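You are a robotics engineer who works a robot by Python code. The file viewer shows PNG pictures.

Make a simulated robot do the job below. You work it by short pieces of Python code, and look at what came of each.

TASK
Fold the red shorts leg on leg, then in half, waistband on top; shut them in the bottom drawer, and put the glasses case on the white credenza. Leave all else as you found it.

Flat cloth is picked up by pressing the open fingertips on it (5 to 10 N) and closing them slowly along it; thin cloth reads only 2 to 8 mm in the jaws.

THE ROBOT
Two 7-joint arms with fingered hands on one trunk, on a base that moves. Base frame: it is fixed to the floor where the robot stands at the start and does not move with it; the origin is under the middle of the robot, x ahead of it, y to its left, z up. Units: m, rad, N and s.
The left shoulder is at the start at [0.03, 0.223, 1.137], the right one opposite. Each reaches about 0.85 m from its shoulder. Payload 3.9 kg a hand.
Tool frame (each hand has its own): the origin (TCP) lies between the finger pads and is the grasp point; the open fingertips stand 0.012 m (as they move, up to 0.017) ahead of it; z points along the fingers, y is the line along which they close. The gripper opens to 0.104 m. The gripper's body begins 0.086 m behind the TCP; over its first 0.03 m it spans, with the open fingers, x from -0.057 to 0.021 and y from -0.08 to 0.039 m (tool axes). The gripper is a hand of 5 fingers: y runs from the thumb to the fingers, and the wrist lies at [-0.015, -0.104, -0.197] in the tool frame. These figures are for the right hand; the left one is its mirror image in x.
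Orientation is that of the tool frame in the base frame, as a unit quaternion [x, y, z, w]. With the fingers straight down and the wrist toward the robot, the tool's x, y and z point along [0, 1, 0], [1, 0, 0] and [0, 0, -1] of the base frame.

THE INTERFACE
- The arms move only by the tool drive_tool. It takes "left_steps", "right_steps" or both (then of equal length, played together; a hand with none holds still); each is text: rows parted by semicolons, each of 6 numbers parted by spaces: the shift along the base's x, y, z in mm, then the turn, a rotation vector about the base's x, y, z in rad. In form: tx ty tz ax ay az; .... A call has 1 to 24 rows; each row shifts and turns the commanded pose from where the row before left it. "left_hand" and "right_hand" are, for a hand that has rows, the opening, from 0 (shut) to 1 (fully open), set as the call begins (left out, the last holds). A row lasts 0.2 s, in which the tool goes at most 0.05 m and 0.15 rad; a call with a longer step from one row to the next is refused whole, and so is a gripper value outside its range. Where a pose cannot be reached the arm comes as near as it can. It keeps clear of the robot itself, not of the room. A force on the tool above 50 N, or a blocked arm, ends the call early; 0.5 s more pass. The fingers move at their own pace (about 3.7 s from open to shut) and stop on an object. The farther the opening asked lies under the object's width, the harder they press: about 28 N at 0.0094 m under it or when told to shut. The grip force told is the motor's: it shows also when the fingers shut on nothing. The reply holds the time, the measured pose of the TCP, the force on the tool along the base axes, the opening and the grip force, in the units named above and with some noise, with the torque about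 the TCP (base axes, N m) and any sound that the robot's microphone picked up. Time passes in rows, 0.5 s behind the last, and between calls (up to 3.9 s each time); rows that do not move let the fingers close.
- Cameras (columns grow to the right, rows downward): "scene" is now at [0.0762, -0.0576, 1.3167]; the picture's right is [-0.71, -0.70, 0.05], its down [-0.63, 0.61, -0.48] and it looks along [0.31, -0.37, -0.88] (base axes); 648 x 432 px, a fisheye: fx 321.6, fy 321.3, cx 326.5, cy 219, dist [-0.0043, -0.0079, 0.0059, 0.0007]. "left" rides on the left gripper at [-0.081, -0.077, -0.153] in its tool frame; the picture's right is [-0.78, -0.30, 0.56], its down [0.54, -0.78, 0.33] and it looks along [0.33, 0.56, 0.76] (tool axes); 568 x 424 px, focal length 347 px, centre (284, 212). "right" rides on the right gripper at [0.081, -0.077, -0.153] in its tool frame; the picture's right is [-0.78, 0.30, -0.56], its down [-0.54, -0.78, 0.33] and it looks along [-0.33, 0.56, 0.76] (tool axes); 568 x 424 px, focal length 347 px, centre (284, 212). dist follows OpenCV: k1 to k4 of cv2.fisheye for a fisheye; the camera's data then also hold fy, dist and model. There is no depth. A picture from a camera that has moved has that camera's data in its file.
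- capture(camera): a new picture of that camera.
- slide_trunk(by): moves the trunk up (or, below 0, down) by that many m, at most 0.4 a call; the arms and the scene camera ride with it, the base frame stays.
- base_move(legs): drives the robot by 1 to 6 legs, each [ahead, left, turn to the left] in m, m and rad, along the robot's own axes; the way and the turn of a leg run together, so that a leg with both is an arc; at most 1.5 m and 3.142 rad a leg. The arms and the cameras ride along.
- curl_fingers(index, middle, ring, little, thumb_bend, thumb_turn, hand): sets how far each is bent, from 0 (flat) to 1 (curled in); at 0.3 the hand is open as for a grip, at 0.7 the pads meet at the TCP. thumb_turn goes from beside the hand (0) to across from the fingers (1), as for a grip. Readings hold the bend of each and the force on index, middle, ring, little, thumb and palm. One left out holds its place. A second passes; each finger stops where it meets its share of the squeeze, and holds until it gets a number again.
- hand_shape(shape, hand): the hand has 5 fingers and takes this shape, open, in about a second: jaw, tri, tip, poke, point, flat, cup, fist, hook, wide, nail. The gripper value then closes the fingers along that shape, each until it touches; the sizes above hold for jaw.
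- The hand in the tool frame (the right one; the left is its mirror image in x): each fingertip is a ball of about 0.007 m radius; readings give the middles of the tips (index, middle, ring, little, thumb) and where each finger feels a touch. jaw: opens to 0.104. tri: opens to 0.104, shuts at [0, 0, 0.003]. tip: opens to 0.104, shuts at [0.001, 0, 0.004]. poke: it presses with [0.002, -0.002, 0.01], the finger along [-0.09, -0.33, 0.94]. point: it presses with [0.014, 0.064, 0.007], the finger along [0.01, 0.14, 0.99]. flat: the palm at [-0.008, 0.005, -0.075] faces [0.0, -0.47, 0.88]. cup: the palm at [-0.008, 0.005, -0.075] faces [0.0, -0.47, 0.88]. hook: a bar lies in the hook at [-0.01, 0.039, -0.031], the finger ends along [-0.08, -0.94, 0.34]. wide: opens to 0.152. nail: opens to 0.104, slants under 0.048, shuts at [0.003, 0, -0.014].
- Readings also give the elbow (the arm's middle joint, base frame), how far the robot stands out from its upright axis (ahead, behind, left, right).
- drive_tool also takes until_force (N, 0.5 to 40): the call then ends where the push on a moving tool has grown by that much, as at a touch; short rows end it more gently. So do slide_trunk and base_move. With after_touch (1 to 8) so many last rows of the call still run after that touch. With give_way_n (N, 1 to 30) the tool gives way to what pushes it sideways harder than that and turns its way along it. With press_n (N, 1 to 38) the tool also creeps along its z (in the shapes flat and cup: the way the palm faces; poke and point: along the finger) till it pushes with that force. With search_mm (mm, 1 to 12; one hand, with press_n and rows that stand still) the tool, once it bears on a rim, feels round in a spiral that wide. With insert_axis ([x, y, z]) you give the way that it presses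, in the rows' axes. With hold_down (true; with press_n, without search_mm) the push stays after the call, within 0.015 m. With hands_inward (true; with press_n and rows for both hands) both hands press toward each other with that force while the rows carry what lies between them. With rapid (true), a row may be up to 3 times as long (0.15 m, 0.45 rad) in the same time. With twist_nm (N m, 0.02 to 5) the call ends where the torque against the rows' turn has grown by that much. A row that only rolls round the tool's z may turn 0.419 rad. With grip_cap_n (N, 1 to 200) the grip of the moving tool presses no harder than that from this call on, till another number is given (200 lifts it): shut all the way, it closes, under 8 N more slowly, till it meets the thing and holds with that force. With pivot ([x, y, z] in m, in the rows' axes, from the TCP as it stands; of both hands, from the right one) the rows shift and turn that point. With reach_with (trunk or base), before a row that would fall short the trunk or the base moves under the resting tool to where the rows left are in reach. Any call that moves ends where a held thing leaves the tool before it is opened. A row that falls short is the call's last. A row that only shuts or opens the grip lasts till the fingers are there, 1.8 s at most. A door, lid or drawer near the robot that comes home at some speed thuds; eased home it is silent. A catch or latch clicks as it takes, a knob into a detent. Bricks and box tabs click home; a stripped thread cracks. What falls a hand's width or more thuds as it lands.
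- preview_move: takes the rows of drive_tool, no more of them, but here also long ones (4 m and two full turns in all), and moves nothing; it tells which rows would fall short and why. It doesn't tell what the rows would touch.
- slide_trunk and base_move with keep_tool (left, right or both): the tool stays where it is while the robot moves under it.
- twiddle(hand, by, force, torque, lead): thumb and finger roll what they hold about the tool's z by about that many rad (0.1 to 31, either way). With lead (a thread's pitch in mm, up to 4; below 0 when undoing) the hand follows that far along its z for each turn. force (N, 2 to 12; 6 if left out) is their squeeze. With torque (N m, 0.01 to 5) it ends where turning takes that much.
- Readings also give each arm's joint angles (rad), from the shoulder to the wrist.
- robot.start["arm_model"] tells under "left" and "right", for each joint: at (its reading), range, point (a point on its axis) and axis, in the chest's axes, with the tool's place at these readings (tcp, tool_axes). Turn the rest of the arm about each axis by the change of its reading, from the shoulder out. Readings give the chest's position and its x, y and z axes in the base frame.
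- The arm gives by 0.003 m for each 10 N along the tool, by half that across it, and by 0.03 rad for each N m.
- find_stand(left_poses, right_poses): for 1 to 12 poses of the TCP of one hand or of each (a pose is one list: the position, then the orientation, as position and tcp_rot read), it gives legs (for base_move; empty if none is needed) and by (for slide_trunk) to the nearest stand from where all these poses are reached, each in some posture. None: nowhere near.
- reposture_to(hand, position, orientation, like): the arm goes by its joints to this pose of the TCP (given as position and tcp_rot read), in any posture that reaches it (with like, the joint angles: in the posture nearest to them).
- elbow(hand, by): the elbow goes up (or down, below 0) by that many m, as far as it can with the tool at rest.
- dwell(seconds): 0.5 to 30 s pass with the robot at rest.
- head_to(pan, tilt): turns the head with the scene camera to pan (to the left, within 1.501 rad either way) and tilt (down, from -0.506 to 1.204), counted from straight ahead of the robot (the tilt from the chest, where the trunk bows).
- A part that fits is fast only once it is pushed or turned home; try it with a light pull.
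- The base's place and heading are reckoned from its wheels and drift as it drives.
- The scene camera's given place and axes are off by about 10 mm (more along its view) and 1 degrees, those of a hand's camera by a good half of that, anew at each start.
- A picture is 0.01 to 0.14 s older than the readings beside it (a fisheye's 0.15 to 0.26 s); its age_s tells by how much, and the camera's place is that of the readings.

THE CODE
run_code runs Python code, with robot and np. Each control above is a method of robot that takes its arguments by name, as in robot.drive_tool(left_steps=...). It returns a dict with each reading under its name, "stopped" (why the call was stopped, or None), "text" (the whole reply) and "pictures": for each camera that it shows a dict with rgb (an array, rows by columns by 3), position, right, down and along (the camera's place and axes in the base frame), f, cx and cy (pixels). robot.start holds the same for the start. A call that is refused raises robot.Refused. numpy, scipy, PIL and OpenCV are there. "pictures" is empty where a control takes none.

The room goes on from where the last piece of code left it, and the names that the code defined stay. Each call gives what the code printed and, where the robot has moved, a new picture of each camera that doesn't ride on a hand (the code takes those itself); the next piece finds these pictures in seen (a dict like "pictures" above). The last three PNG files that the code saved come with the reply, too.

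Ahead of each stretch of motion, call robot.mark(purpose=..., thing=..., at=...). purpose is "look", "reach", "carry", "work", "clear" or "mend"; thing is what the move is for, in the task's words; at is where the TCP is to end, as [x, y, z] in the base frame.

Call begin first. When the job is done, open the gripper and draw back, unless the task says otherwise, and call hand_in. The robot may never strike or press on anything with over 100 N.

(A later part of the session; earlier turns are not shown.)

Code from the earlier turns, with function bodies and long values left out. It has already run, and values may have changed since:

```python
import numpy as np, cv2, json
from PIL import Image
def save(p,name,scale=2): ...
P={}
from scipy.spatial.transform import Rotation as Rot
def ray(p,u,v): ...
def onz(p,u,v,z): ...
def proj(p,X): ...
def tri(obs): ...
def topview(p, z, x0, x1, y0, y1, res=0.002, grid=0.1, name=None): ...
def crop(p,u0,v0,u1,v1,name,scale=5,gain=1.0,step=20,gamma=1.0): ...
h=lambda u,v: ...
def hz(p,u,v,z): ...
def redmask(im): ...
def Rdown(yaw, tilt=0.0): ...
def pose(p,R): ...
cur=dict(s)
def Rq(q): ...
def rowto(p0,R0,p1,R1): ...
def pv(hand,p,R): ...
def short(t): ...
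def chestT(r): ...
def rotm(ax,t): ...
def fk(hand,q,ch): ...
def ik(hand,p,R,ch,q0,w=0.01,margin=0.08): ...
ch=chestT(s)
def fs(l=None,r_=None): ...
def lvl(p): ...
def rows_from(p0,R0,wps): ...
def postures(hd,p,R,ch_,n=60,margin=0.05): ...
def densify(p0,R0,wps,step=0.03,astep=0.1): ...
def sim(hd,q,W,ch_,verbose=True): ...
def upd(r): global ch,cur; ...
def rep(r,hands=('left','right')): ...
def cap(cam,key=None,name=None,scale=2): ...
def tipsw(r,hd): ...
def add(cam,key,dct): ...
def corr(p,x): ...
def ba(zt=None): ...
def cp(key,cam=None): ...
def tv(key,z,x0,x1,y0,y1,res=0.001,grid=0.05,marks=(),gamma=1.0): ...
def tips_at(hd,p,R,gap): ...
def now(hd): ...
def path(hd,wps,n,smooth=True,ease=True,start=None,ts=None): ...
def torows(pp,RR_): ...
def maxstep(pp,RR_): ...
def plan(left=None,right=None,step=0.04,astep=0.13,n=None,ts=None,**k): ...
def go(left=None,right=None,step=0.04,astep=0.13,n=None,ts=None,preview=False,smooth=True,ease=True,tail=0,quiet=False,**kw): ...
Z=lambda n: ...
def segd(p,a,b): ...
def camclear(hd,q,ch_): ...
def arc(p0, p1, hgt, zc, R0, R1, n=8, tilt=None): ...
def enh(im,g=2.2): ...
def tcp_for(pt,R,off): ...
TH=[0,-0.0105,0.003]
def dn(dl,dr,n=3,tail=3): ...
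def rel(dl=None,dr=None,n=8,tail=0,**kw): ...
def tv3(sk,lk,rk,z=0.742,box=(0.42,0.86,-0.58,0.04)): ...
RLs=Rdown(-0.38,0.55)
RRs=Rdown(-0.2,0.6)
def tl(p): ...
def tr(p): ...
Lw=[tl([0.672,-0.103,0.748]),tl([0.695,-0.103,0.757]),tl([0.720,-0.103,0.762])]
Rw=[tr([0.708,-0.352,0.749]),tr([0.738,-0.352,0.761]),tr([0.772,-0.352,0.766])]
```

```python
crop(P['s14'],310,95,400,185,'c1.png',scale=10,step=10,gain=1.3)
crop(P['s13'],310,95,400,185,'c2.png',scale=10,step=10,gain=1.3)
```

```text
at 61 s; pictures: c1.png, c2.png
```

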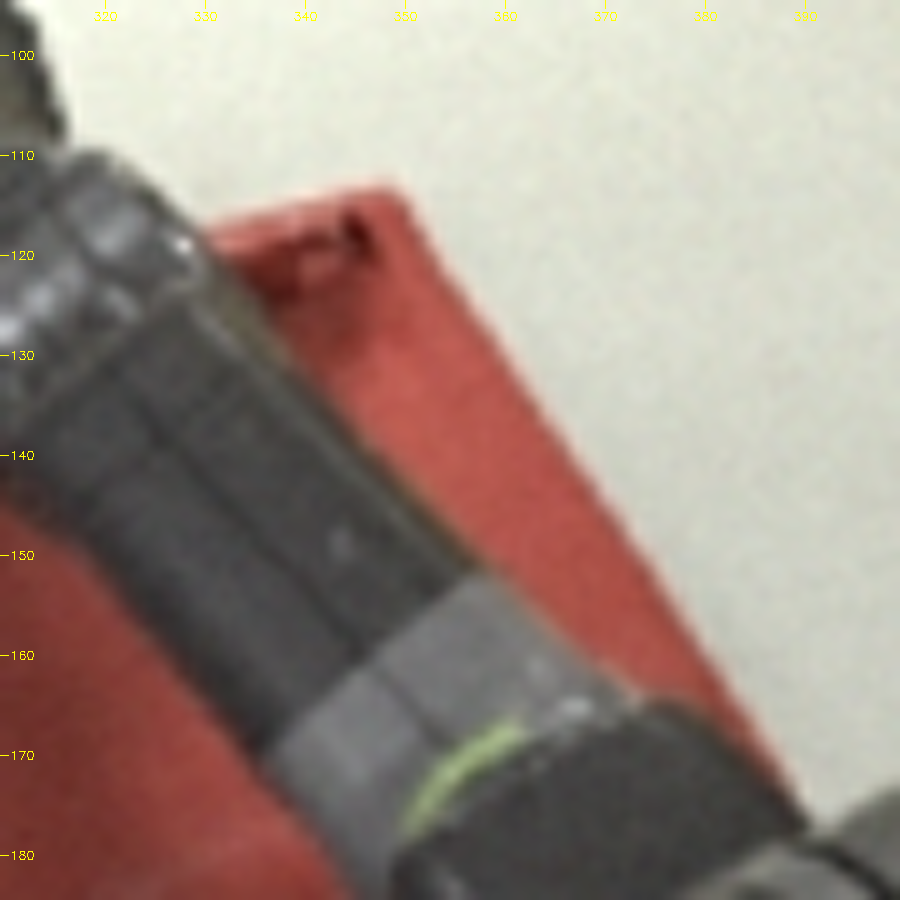

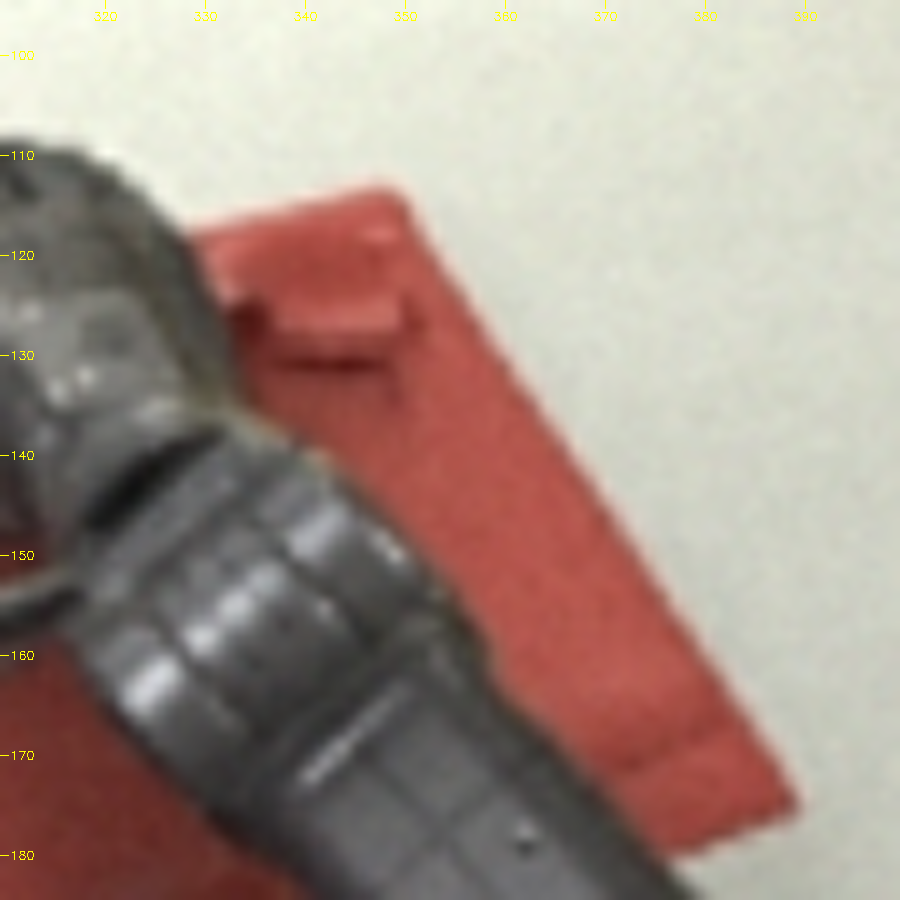

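```python
RRs=Rdown(-0.42,0.62)
Rw=[(tcp_for([0.745,-0.37,0.785],Rdown(-0.25,0.6),TH),Rdown(-0.25,0.6)),(tcp_for([0.685,-0.43,0.785],Rdown(-0.38,0.6),TH),Rdown(-0.38,0.6)),tr([0.675,-0.465,0.752])]
Lw=[([0.71,-0.09,0.80],Rdown(-0.38,0.5)),([0.66,-0.03,0.85],Rdown(-0.4,0.3)),([0.62,0.0,0.87],Rdown(-0.4,0.2))]
for e_ in ([0.74,-0.485,0.76],[0.75,-0.49,0.765],[0.76,-0.495,0.77]):
    go(None,Rw+[tr(e_)],ts=[0,.2,.5,.7,1],preview=True)
robot.mark(purpose="mend",thing="red shorts, curled hem corner",at=list(map(float,Rw[-1][0])))
r=go(Lw,Rw,ts=[0,.25,.7,1],n=10,left_hand=0.8)
print(tipsw(cur,'right')[4])
cap('right','r15','r15.png'); cap('scene','s15','s15.png'); cap('left','l15');
Image.fromarray(tv3('s15','l15','r15')).save('top.png')
```

```text
10 rows: ['every row is in reach']
10 rows: ['every row is in reach']
10 rows: ['right hand would fall short: row 10 (row 10: the arm is stretched; short by 0.01 m and 0.0 rad; the last pose is in reach with the trunk moved by -0.1 m; with reach_with the robot looks for a place from which the rows are in reach)']
t 63.7 stopped None {"left joints allow a turn about the tool's z of": [0.349, -1.92], "right joints allow a turn about the tool's z of": [1.571, -0.524], 'stops so far': '2, the hardest at 69 N'}
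left p [0.6204, -0.0001, 0.8709] q [0.829, 0.55, 0.055, 0.085] F [-0.4, 0.0, 0.0] gap 0.0856 grip 0.0 ff [0.0, 0.0, 0.0, 0.1, 0.1, 0.2]
     j [1.489, 0.382, -1.637, 1.459, 0.749, -0.843, 1.007] elbow [0.338, 0.327, 1.088]
right p [0.6799, -0.4681, 0.7605] q [0.797, 0.522, 0.164, 0.255] F [-0.3, -0.2, 0.0] gap 0.0775 grip 0.0 ff [0.1, 0.1, 0.1, 0.1, 0.0, 0.0]
     j [0.565, 0.389, -0.038, 1.061, -0.311, -0.407, 0.705] elbow [0.192, -0.347, 0.88]
base [0.0023, -0.0022, -0.003] chest [-0.0076, -0.0012, 1.1388] trunk [-0.254, 0.137] out [0.75, 0.39, 0.39, 0.54]
[ 0.6736 -0.4652  0.7508]
at 64 s; pictures: scene, r15.png, s15.png, top.png
```

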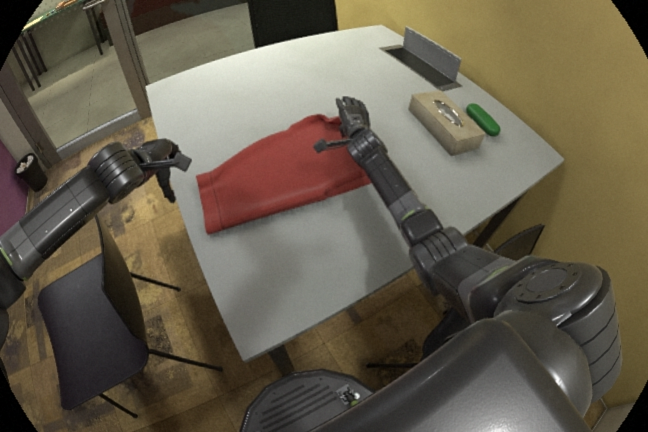

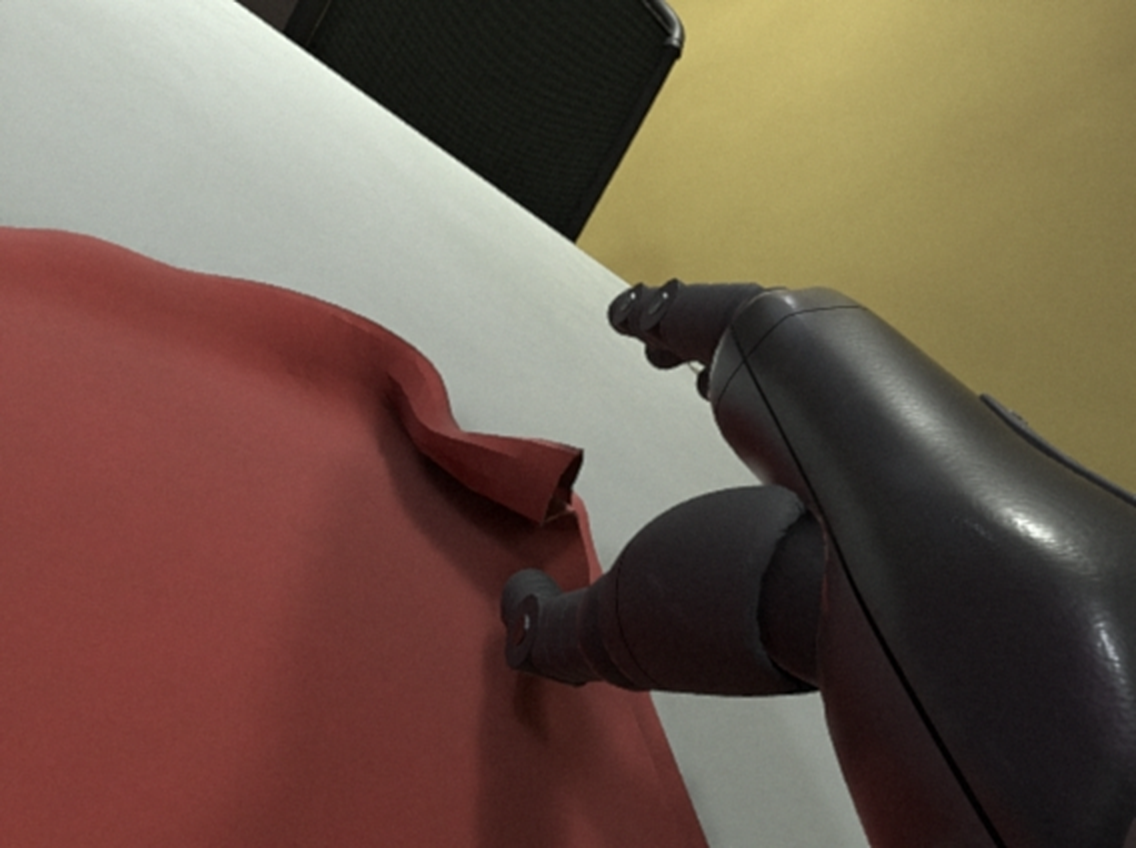

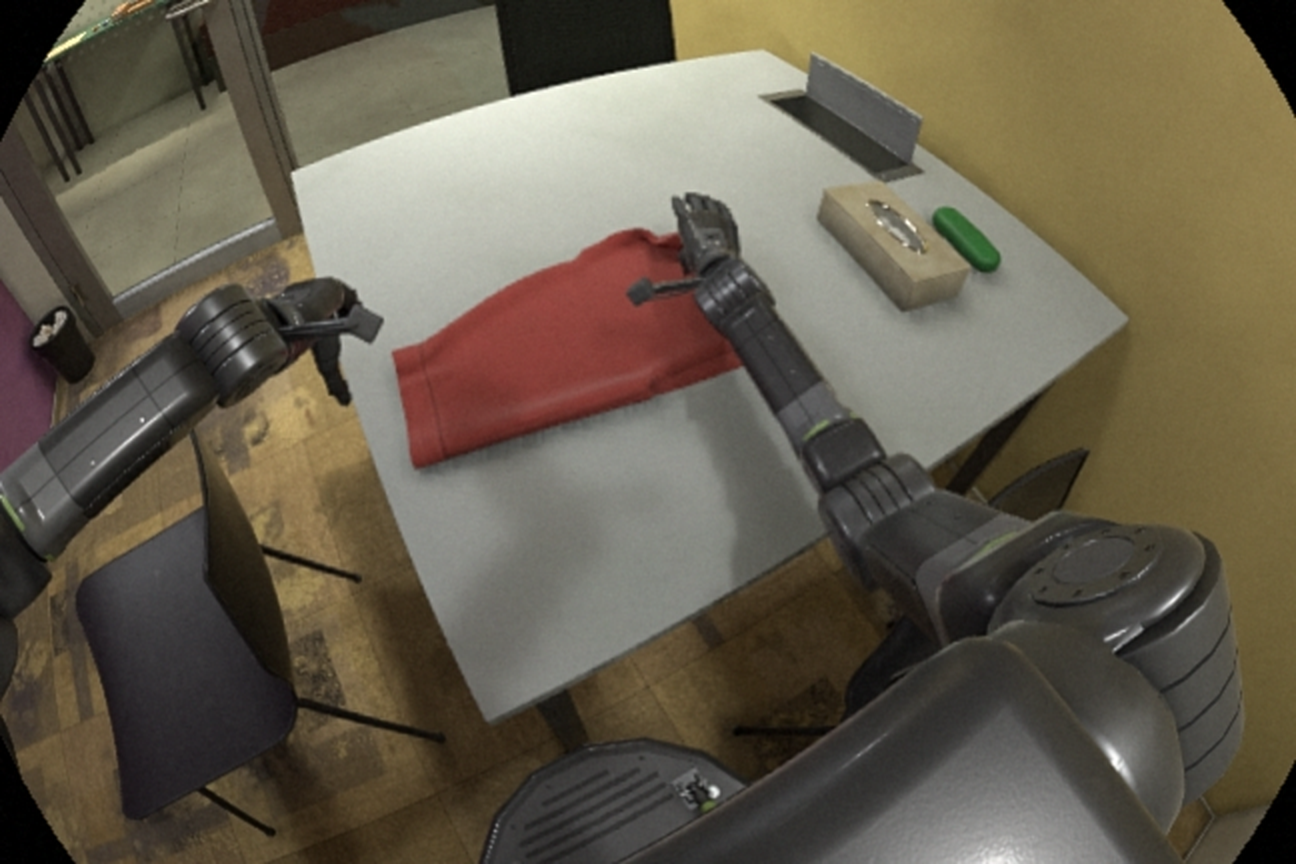

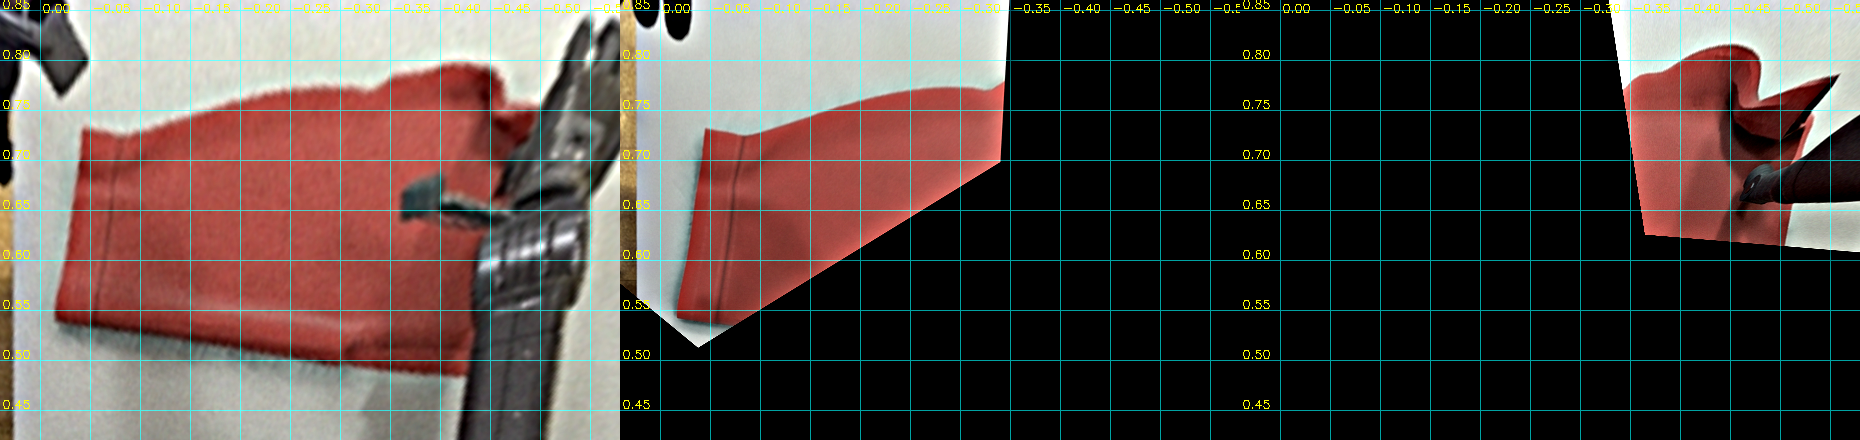

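```python
print(tri([(cp('s14'),346.5,119.5),(cp('r15'),*h(560,490))]))
Rw=[tr([0.708,-0.480,0.754]),tr([0.733,-0.487,0.760]),tr([0.753,-0.490,0.764])]
go(None,Rw,n=10,preview=True)
robot.mark(purpose="mend",thing="red shorts, curled hem corner",at=list(map(float,Rw[-1][0])))
r=go(None,Rw,n=10,tail=1)
print(tipsw(cur,'right')[4])
cap('right','r16','r16.png'); cap('scene','s16');
crop(P['s16'],290,85,400,185,'c1.png',scale=8,step=10,gain=1.3)
```

```text
(array([ 0.7194, -0.5005,  0.7533]), [0.0044, 0.0044])
10 rows: ['every row is in reach']
t 67.1 stopped None {"right joints allow a turn about the tool's z of": [0.0, 0.0], 'stops so far': '2, the hardest at 69 N'}
right p [0.7595, -0.4924, 0.7737] q [0.8, 0.517, 0.167, 0.257] F [-0.6, -0.1, -0.3] gap 0.0775 grip 0.1 ff [0.0, 0.1, 0.0, 0.0, 0.1, 0.0]
     j [1.155, 0.26, 1.1, 0.147, -0.916, 0.08, 0.007] elbow [0.31, -0.325, 0.999]
base [0.0023, -0.0022, -0.003] chest [-0.0069, -0.0012, 1.1389] trunk [-0.254, 0.137] out [0.83, 0.39, 0.39, 0.56]
[ 0.7533 -0.4894  0.7639]
at 67 s; pictures: scene, r16.png, c1.png
```

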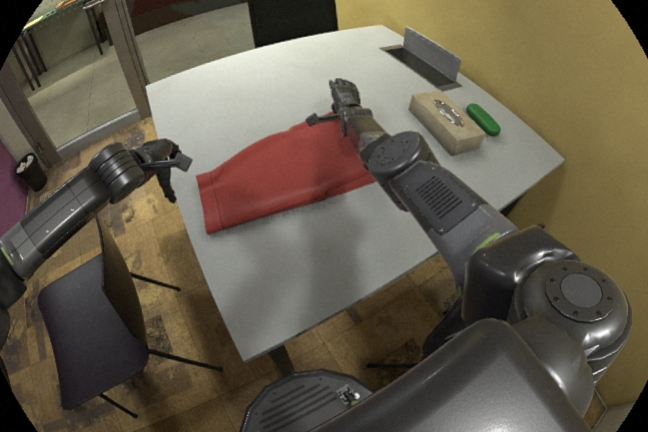

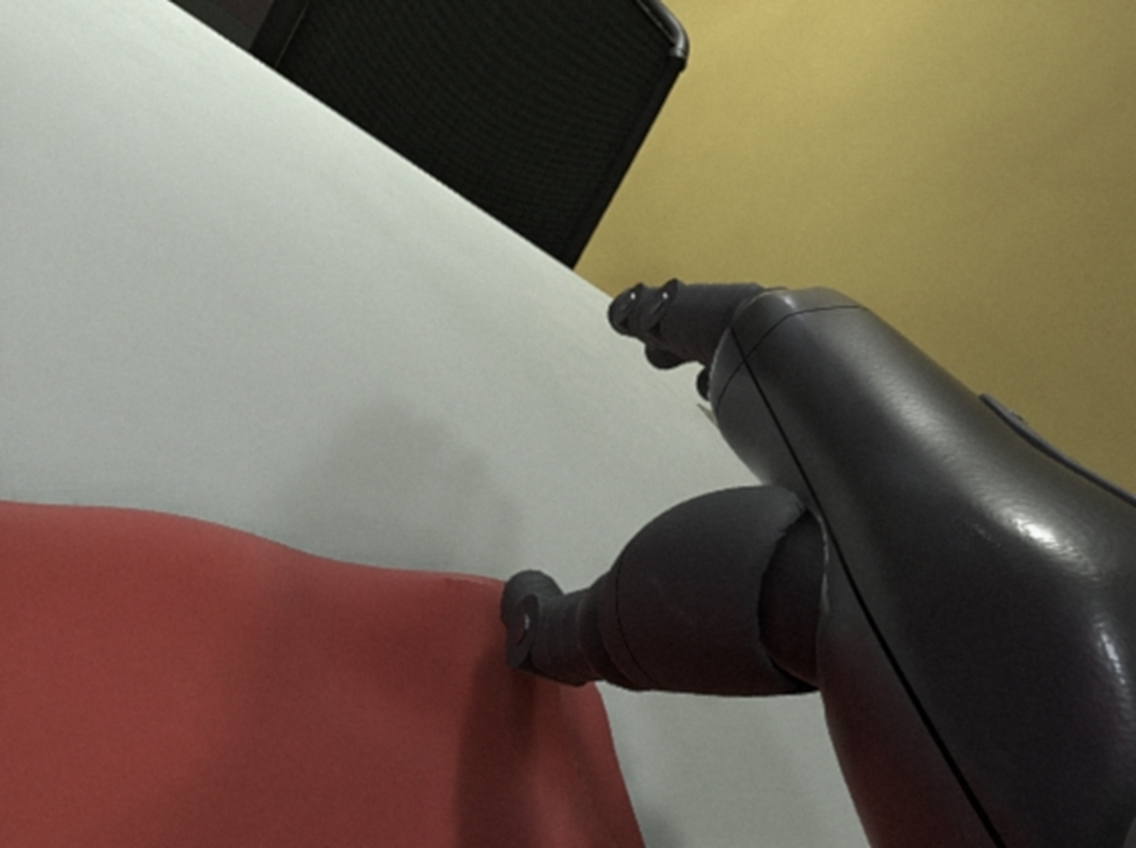

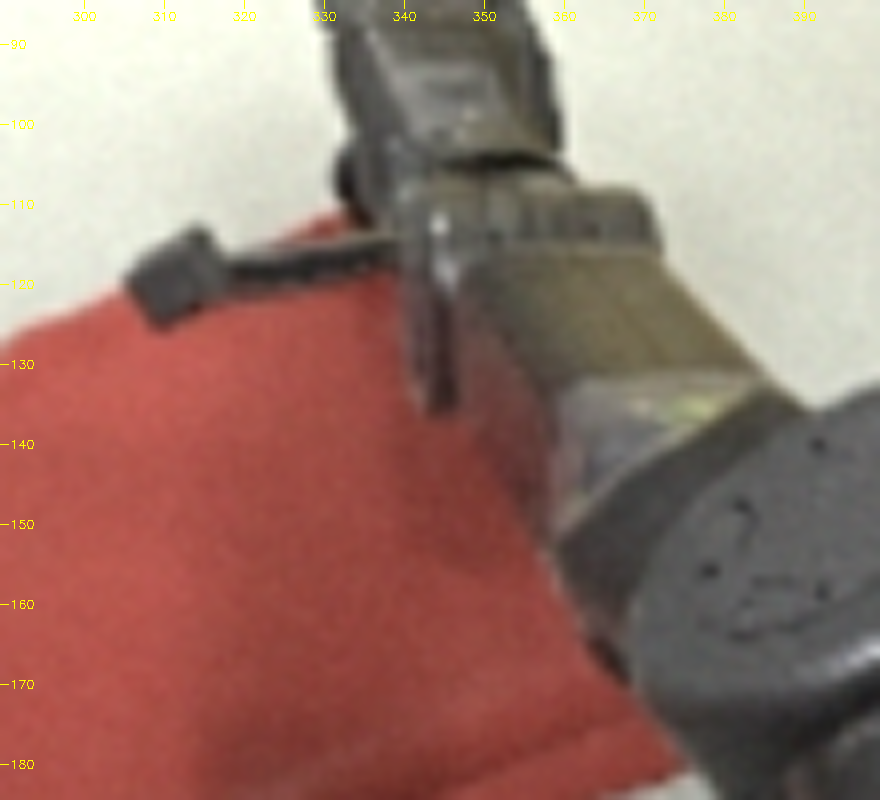

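```python
Rw=[([0.73,-0.48,0.81],Rdown(-0.4,0.6)),([0.58,-0.38,0.89],Rdown(-0.2,0.6)),([0.45,-0.27,0.93],Rdown(0.1,0.7))]
print(sim('right',np.array(cur['right_joint angles']),Rw,ch)[1:])
t=go(None,Rw,preview=True)
```

```text
[ 0.73 -0.48  0.81] [ 0.84  0.17  0.47  0.86 -0.05 -0.38 -0.17] 0.0 0.0 elbow [ 0.27 -0.29  0.92]
    [ 0.58 -0.38  0.89] [ 0.38  0.06  0.39  1.89  0.19 -0.98 -0.22] 0.0 0.0 elbow [ 0.15 -0.25  0.83]
    [ 0.45 -0.27  0.93] [ 0.01  0.05  0.34  2.42  0.51 -1.08 -0.29] 0.0 0.0 elbow [ 0.03 -0.24  0.81]
(np.float64(2.7411227937770864e-05), np.float64(0.8094790023595595))
14 rows: ['right hand would fall short: row 1, 2, 3 (row 1: the arm is stretched; short by 0.015 m and 0.017 rad; another posture of the arm reaches the last pose; with reach_with the robot looks for a place from which the rows are in reach)']
at 67 s; pictures: scene
```

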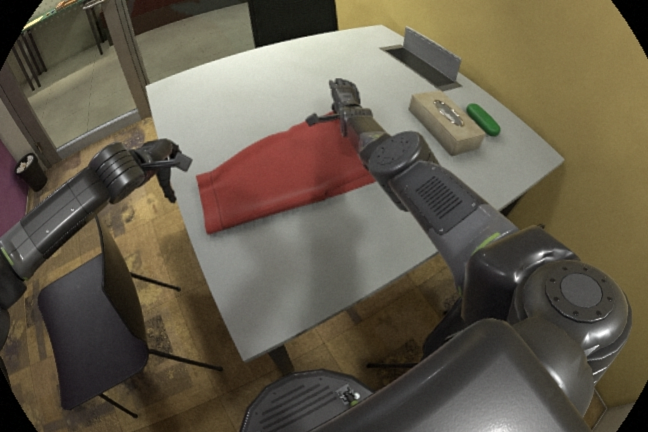

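```python
R_now=now('right')[1]
for first in ([0.752,-0.489,0.82],[0.735,-0.48,0.83],[0.74,-0.485,0.80]):
    Rw=[(first,R_now),([0.60,-0.39,0.90],Rdown(-0.25,0.6)),([0.48,-0.28,0.93],Rdown(0.0,0.65))]
    t=go(None,Rw,preview=True)
```

```text
16 rows: ['every row is in reach']
15 rows: ['right hand would fall short: row 1, 2, 3, 4 (row 1: the arm is stretched; short by 0.013 m and 0.0 rad; another posture of the arm reaches the last pose; with reach_with the robot looks for a place from which the rows are in reach)']
13 rows: ['right hand would fall short: row 1, 2, 3 (row 1: the arm is stretched; short by 0.015 m and 0.0 rad; another posture of the arm reaches the last pose; with reach_with the robot looks for a place from which the rows are in reach)']
at 67 s; pictures: scene
```

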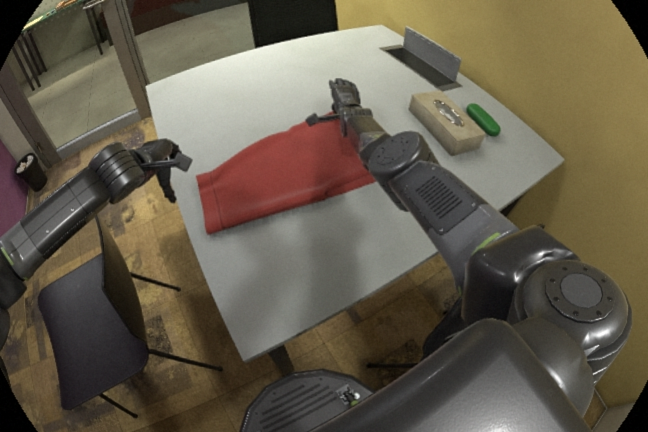

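```python
Rw=[([0.752,-0.489,0.82],R_now),([0.60,-0.39,0.90],Rdown(-0.25,0.6)),([0.48,-0.28,0.93],Rdown(0.0,0.65))]
robot.mark(purpose="clear",thing="red shorts",at=[0.48,-0.28,0.93])
r=go(None,Rw,right_hand=1.0)
cap('scene','s17','s17.png'); cap('right','r17')
robot.mark(purpose="look",thing="room around the base",at=[0.48,-0.28,0.93])
upd(robot.head_to(pan=0.0,tilt=1.2)); cap('scene','s18')
crop(P['s18'],0,0,648,432,'s18.png',scale=2,gamma=0.7,step=50)
Image.fromarray(np.hstack([enh(tv(k,0.738,0.42,0.86,-0.6,0.04,res=0.001)) for k in('s17','s18')])).save('top.png')
```

```text
t 71.2 stopped None {"right joints allow a turn about the tool's z of": [0.873, -4.887], 'stops so far': '2, the hardest at 69 N'}
right p [0.4798, -0.28, 0.9291] q [0.672, 0.67, 0.222, 0.224] F [-0.2, 0.1, -0.6] gap 0.1008 grip 0.0 ff [0.0, 0.1, 0.1, 0.0, 0.0, 0.0]
     j [0.058, 0.456, 0.061, 2.353, 0.201, -1.038, 0.323] elbow [0.046, -0.368, 0.843]
base [0.0023, -0.0022, -0.003] chest [-0.0089, -0.0008, 1.1393] trunk [-0.254, 0.137] out [0.69, 0.39, 0.39, 0.44]
at 73 s; pictures: scene, s17.png, s18.png, top.png
```

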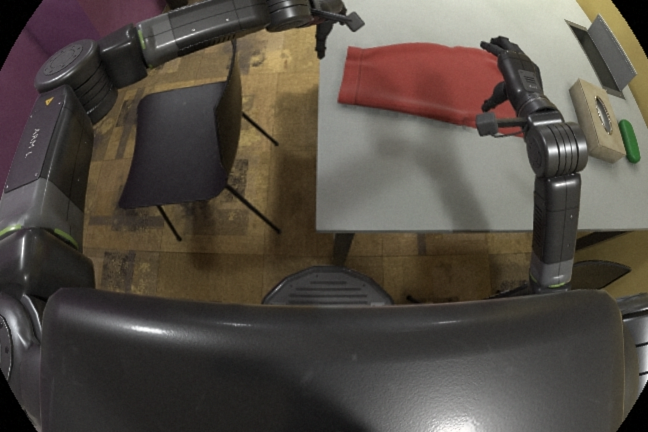

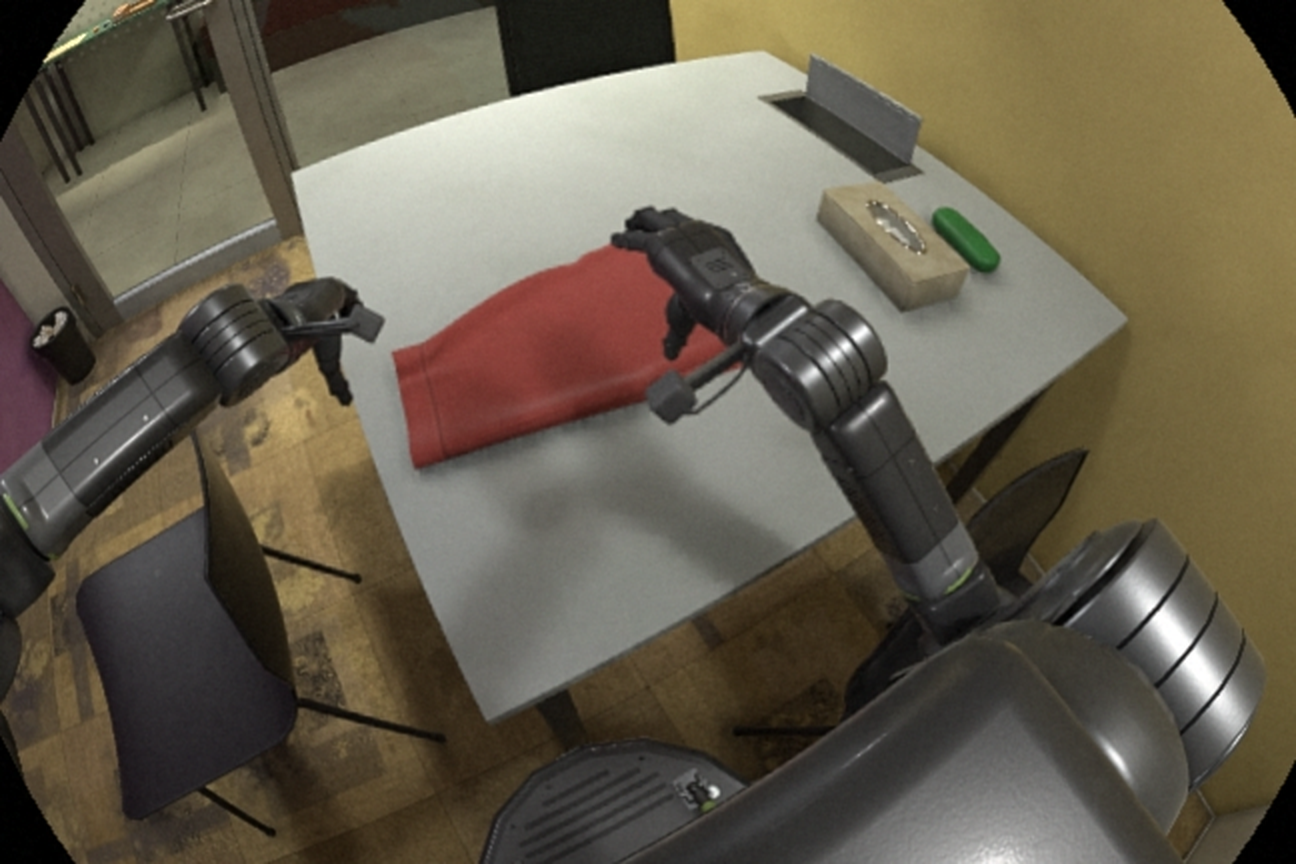

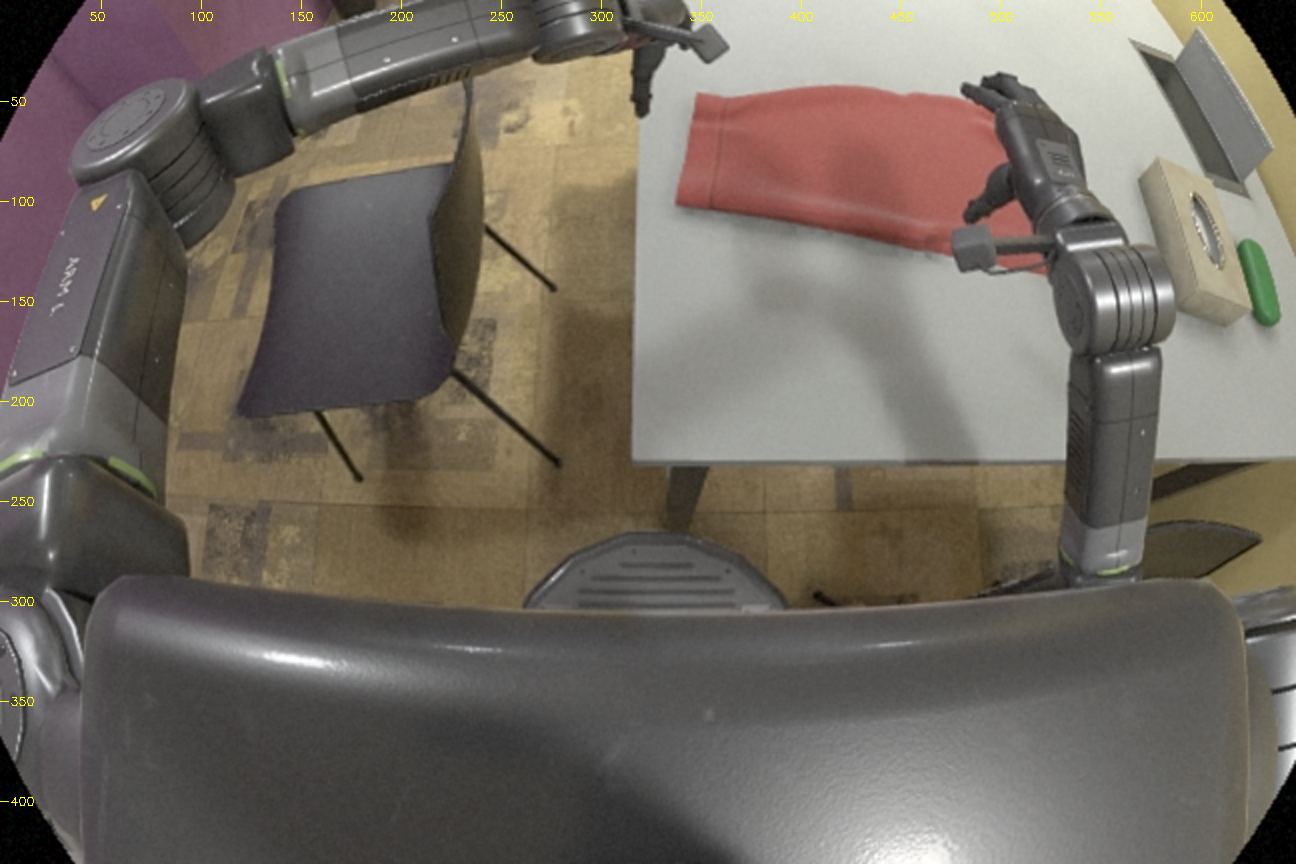

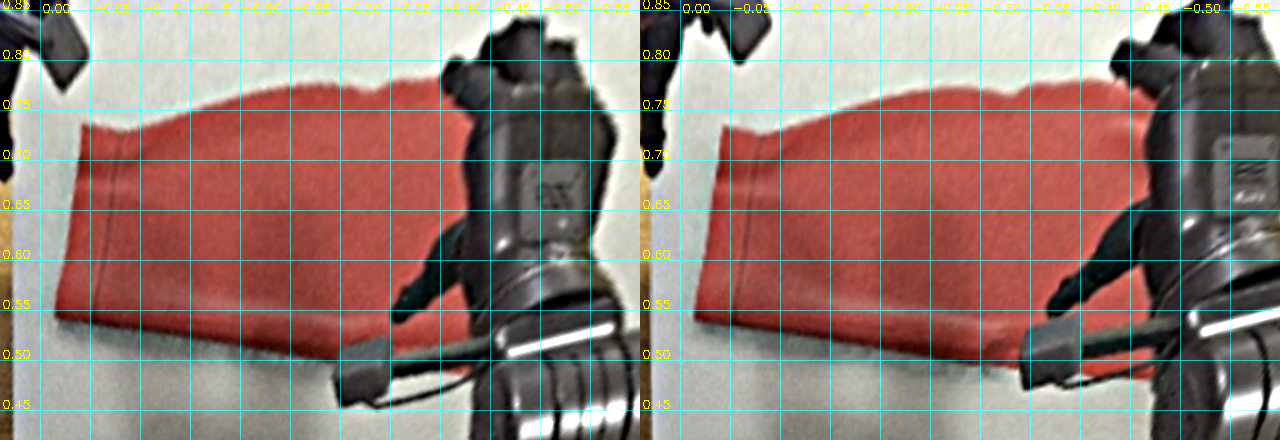

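```python
p18=cp('s18'); p17=cp('s17')
print('table leg foot',hz(p18,668,527,0),hz(p18,690,527,0),'top',hz(p18,670,467,0.6),hz(p18,710,467,0.6))
print('chairR foot',hz(p18,818,597,0),hz(p17,737,731,0),'chairL feet',hz(p18,559,465,0),hz(p18,360,480,0),hz(p18,554,290,0))
for z in (0.1,0.2,0.3,0.4): print(z,[hz(p18,u,v,z)[:2].round(3).tolist() for u,v in[(525,605),(575,551),(630,533),(685,533),(740,552),(788,607)]],hz(p17,483,860,z)[:2],hz(p17,745,782,z)[:2])
print('chairR tip',tri([(p18,*h(1262,538)),(p17,*h(1086,449)),(cp('scene0'),*h(975,297))]))
print('chairL top near',tri([(p18,*h(432,215)),(p17,*h(207,572))]),'seat corner',tri([(p18,*h(238,415)),(p17,*h(128,818))]))
pc,pd_,pb=cp('c'),cp('d'),cp('b')
print('cred base',hz(pc,497,250,0),hz(pc,470,520,0),hz(pb,442,860,0),'wall',hz(pd_,964,508,0),hz(pd_,992,630,0))
for z in (0.66,0.68,0.7,0.72,0.74): print(z,'cred',hz(pc,290,545,z)[:2],hz(pc,243,819,z)[:2],hz(pc,37,757,z)[:2],hz(pc,446,64,z)[:2],'cab',hz(pd_,958,634,z)[:2],hz(pd_,1215,628,z)[:2],hz(pc,66,812,z)[:2],hz(pc,243,833,z)[:2])
print('kettle',hz(pc,190,650,0.72),hz(pc,150,730,0.72),hz(pc,150,596,0.72))
Image.fromarray(np.hstack([topview(pc,0.72,-1.0,-0.2,-0.1,1.7,res=0.002,grid=0.1)])).save('top.png')
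```

```text
table leg foot [ 0.2997 -0.018   0.    ] [ 0.3001 -0.0636  0.    ] top [ 0.2741 -0.011   0.6   ] [ 0.2745 -0.0574  0.6   ]
chairR foot [ 0.1506 -0.3312  0.    ] [ 0.1564 -0.3311  0.    ] chairL feet [0.4299 0.2156 0.    ] [0.3857 0.6804 0.    ] [0.8583 0.2554 0.    ]
0.1 [[0.127, 0.254], [0.234, 0.161], [0.271, 0.056], [0.272, -0.049], [0.236, -0.155], [0.128, -0.246]] [0.1622 0.2316] [ 0.0584 -0.2676]
0.2 [[0.123, 0.233], [0.222, 0.148], [0.256, 0.052], [0.257, -0.045], [0.224, -0.142], [0.125, -0.226]] [0.157  0.2095] [ 0.0616 -0.2495]
0.3 [[0.12, 0.213], [0.21, 0.135], [0.241, 0.047], [0.242, -0.041], [0.212, -0.129], [0.122, -0.206]] [0.1519 0.1874] [ 0.0648 -0.2314]
0.4 [[0.117, 0.192], [0.198, 0.122], [0.226, 0.043], [0.227, -0.037], [0.2, -0.116], [0.119, -0.185]] [0.1467 0.1653] [ 0.068  -0.2132]
chairR tip (array([ 0.132 , -0.7117,  0.7988]), [0.0004, 0.0003, 0.0006])
chairL top near (array([0.5129, 0.255 , 0.7706]), [0.001, 0.001]) seat corner (array([0.4342, 0.8179, 0.3212]), [0.0016, 0.0016])
cred base [-0.4893  1.7163  0.    ] [-0.4726  0.7394  0.    ] [-0.4718  0.8073  0.    ] wall [-0.8979 -1.2291  0.    ] [-0.895  -0.8175  0.    ]
0.66 cred [-0.4896  0.389 ] [-0.5168  0.0208] [-0.9895  0.0209] [-0.4961  1.7959] cab [-0.3863 -0.4568] [-0.9308 -0.4541] [-0.8895 -0.0473] [-0.5161  0.0029]
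0.68 cred [-0.4743  0.3797] [-0.5007  0.0224] [-0.9595  0.0225] [-0.4806  1.7451] cab [-0.3742 -0.4463] [-0.903  -0.4436] [-0.8624 -0.0437] [-0.5001  0.005 ]
0.7 cred [-0.459   0.3705] [-0.4847  0.024 ] [-0.9295  0.0241] [-0.4652  1.6944] cab [-0.3621 -0.4357] [-0.8752 -0.4332] [-0.8354 -0.0401] [-0.484   0.0071]
0.72 cred [-0.4438  0.3612] [-0.4686  0.0256] [-0.8995  0.0257] [-0.4498  1.6436] cab [-0.35   -0.4252] [-0.8474 -0.4227] [-0.8083 -0.0365] [-0.468   0.0092]
0.74 cred [-0.4285  0.3519] [-0.4526  0.0272] [-0.8695  0.0273] [-0.4343  1.5929] cab [-0.3379 -0.4147] [-0.8196 -0.4123] [-0.7813 -0.0329] [-0.452   0.0114]
kettle [-0.5827  0.2197  0.72  ] [-0.6384  0.1087  0.72  ] [-0.6835  0.2891  0.72  ]
at 73 s; pictures: top.png
```

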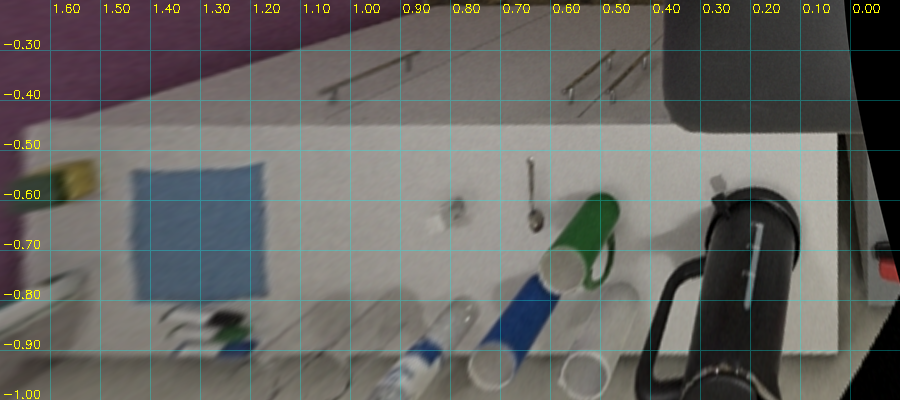

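```python
def ch_at(x,y,hd_,dz=0.0,fx=-0.0115,pitch=0.069):
    Rz=Rot.from_rotvec([0,0,hd_]).as_matrix(); return (np.array([x,y,0])+Rz@np.array([fx,0,1.139+dz]),Rz@Rot.from_rotvec([0,pitch,0]).as_matrix())
q=np.array(cur['left_joint angles']); pl,Rl=now('left')
for name,pre in (('no pre',None),('pre',([0.62,-0.03,0.87],Rdown(-1.1,0.0)))):
    q=np.array(cur['left_joint angles']); p_,R_=pl,Rl
    print(name)
    if pre: q=sim('left',q,[pre],ch)[0]; p_,R_=np.array(pre[0]),pre[1]
    for k,(x,y,hd_) in enumerate([(0.015*t,0.11*t,0) for t in np.linspace(0,1,4)]+[(0.015,0.11,t) for t in np.linspace(0,-1.57,17)]):
        q,e,ea,pts=ik('left',p_,R_,ch_at(x,y,hd_),q,margin=0.03)
        if k%4==3 or k==20: print('  ',round(hd_,2),q.round(2),round(e,3),round(ea,3),pts[3].round(2))
    chn=ch_at(0.015,0.11,-1.57)
    W=[([0.63,-0.07,0.80],Rdown(-1.7)),([0.63,-0.07,0.745],Rdown(-1.7)),([0.62,-0.14,0.86],Rdown(-1.7,0.2)),([0.60,-0.27,0.92],Rdown(-1.65,0.2)),([0.58,-0.40,0.84],Rdown(-1.6,0.05)),([0.57,-0.45,0.77],Rdown(-1.55)),([0.56,-0.54,0.77],Rdown(-1.3,0.55))]
    print(sim('left',q,W,chn)[1:])
```

```text
no pre
   0 [ 1.47  0.08 -1.63  1.26  0.7  -0.92  1.09] 0.0 0.0 [0.37 0.34 1.08]
   -0.29 [ 1.47  0.49 -1.63  1.59  0.6  -1.07  1.28] 0.0 0.0 [0.43 0.36 1.08]
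   -0.69 [ 1.43  1.05 -1.62  1.96  0.52 -1.19  1.47] 0.0 0.0 [0.49 0.37 1.1 ]
   -1.08 [ 1.37  1.67 -1.67  2.25  0.45 -1.16  1.63] 0.0 0.0 [0.51 0.36 1.14]
   -1.47 [ 1.32  2.32 -1.86  2.38  0.31 -0.94  1.75] 0.0 0.0 [0.47 0.33 1.2 ]
   -1.57 [ 1.31  2.48 -1.93  2.38  0.27 -0.86  1.77] 0.0 0.0 [0.46 0.32 1.21]
    [ 0.63 -0.07  0.8 ] [ 0.89  2.07 -1.78  1.72 -0.02  0.42  1.38] 0.0 0.0 elbow [0.54 0.19 1.23]
    [ 0.63  -0.07   0.745] [ 1.08  1.96 -2.01  1.62  0.06  0.38  1.25] 0.0 0.0 elbow [0.55 0.18 1.18]
    [ 0.62 -0.14  0.86] [ 0.97  2.1  -1.66  1.76  0.03  0.43  1.41] 0.0 0.0 elbow [0.53 0.2  1.23]
    [ 0.6  -0.27  0.92] [ 0.37  2.02 -0.94  1.72 -0.08  0.29  1.85] 0.0 0.0 elbow [0.54 0.11 1.26]
    [ 0.58 -0.4   0.84] [-0.85  2.11  0.05  1.31 -0.01  0.25  2.1 ] 0.0 0.0 elbow [ 0.52 -0.06  1.22]
    [ 0.57 -0.45  0.77] [-1.12  2.35  0.    1.19  0.9   0.21  1.5 ] 0.024 0.049 elbow [ 0.47 -0.14  1.2 ]
    [ 0.56 -0.54  0.77] [-1.12  2.44 -0.    1.35  2.73  0.51 -0.06] 0.073 0.12 elbow [ 0.45 -0.16  1.21]
(np.float64(0.0846004229701399), np.float64(1.1848048798274629))
pre
    [ 0.62 -0.03  0.87] [ 1.48  0.18 -1.48  0.93  1.66 -0.92 -0.44] 0.0 0.0 elbow [0.35 0.26 1.08]
   0 [ 1.49 -0.13 -1.5   0.67  1.64 -0.9  -0.39] 0.0 0.0 [0.36 0.27 1.09]
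   -0.29 [ 1.51  0.39 -1.58  1.19  1.48 -0.83  0.01] 0.0 0.0 [0.43 0.33 1.1 ]
   -0.69 [ 1.51  1.02 -1.61  1.65  1.3  -0.81  0.32] 0.0 0.0 [0.49 0.36 1.11]
   -1.08 [ 1.47  1.66 -1.64  1.96  1.24 -0.74  0.42] 0.0 0.0 [0.51 0.36 1.14]
   -1.47 [ 1.43  2.31 -1.75  2.09  1.37 -0.57  0.25] 0.0 0.0 [0.48 0.33 1.18]
   -1.57 [ 1.43  2.46 -1.79  2.09  1.45 -0.54  0.15] 0.0 0.0 [0.46 0.32 1.18]
    [ 0.63 -0.07  0.8 ] [ 1.81  2.27 -2.04  1.71  1.93 -0.78 -0.92] 0.0 0.0 elbow [0.5  0.27 1.09]
    [ 0.63  -0.07   0.745] [ 1.93  2.24 -2.24  1.62  1.94 -0.7  -1.01] 0.0 0.0 elbow [0.51 0.26 1.07]
    [ 0.62 -0.14  0.86] [ 1.9   2.24 -1.96  1.76  1.99 -0.77 -0.87] 0.0 0.0 elbow [0.51 0.26 1.08]
    [ 0.6  -0.27  0.92] [ 1.83  1.89 -1.83  1.72  1.78 -0.69 -0.38] 0.0 0.0 elbow [0.56 0.16 1.11]
    [ 0.58 -0.4   0.84] [ 1.68  1.36 -1.96  1.31  1.8  -0.54 -0.19] 0.0 0.0 elbow [ 0.56 -0.    1.13]
    [ 0.57 -0.45  0.77] [ 1.47  1.1  -1.93  0.99  1.97 -0.46 -0.25] 0.0 0.0 elbow [ 0.52 -0.08  1.1 ]
    [ 0.56 -0.54  0.77] [ 0.72  0.88 -0.75  0.98  0.1  -0.22  1.06] 0.0 0.0 elbow [ 0.48 -0.06  0.97]
(np.float64(4.947735380086042e-05), np.float64(0.970444676098909))
at 73 s; pictures: none, as the robot has not moved
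```

```python
robot.mark(purpose="reach",thing="red shorts, waistband",at=[0.62,-0.03,0.87])
r=go([([0.62,-0.03,0.87],Rdown(-1.1,0.0))],None,left_hand=0.55)
r=upd(robot.base_move(legs=[[0.012,0.10,0],[0,0,-1.42]],keep_tool='left')); rep(r)
cap('scene','s19'); crop(P['s19'],0,0,648,432,'s19.png',scale=2,gamma=0.7,step=50)
cap('right','r19','r19.png'); cap('left','l19','l19.png');
```

```text
t 74.7 stopped None {"left joints allow a turn about the tool's z of": [0.349, -2.094], 'stops so far': '2, the hardest at 69 N'}
left p [0.6199, -0.0301, 0.8708] q [0.973, 0.232, -0.001, 0.0] F [-0.3, -0.1, -0.2] gap 0.0573 grip 0.1 ff [0.0, 0.0, 0.0, 0.0, 0.0, 0.1]
     j [1.508, 0.187, -1.545, 0.942, 1.731, -0.894, -0.447] elbow [0.353, 0.264, 1.094]
base [0.0023, -0.0022, -0.003] chest [-0.0085, -0.0012, 1.1387] trunk [-0.254, 0.137] out [0.69, 0.39, 0.33, 0.44]
t 89.0 stopped None {'stops so far': '2, the hardest at 69 N'}
left p [0.6167, -0.0416, 0.8706] q [0.974, 0.225, 0.001, 0.002] F [0.0, 0.1, -0.2] gap 0.0573 grip 0.1 ff [0.0, 0.1, 0.1, 0.0, 0.0, 0.0]
     j [1.553, 2.276, -1.775, 2.073, 1.361, -0.667, 0.199] elbow [0.47, 0.327, 1.149]
right p [-0.2026, -0.4124, 0.9307] q [0.945, 0.06, 0.02, 0.32] F [0.1, 0.4, -0.1] gap 0.1008 grip 0.2 ff [0.0, 0.1, 0.1, 0.1, 0.1, 0.1]
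     j [0.058, 0.454, 0.063, 2.353, 0.201, -1.03, 0.323] elbow [-0.348, 0.004, 0.842]
base [0.0092, 0.0967, -1.438] chest [0.0105, 0.1096, 1.138] trunk [-0.253, 0.138] out [0.54, 0.39, 0.65, 0.44]
at 89 s; pictures: scene, s19.png, r19.png, l19.png
```

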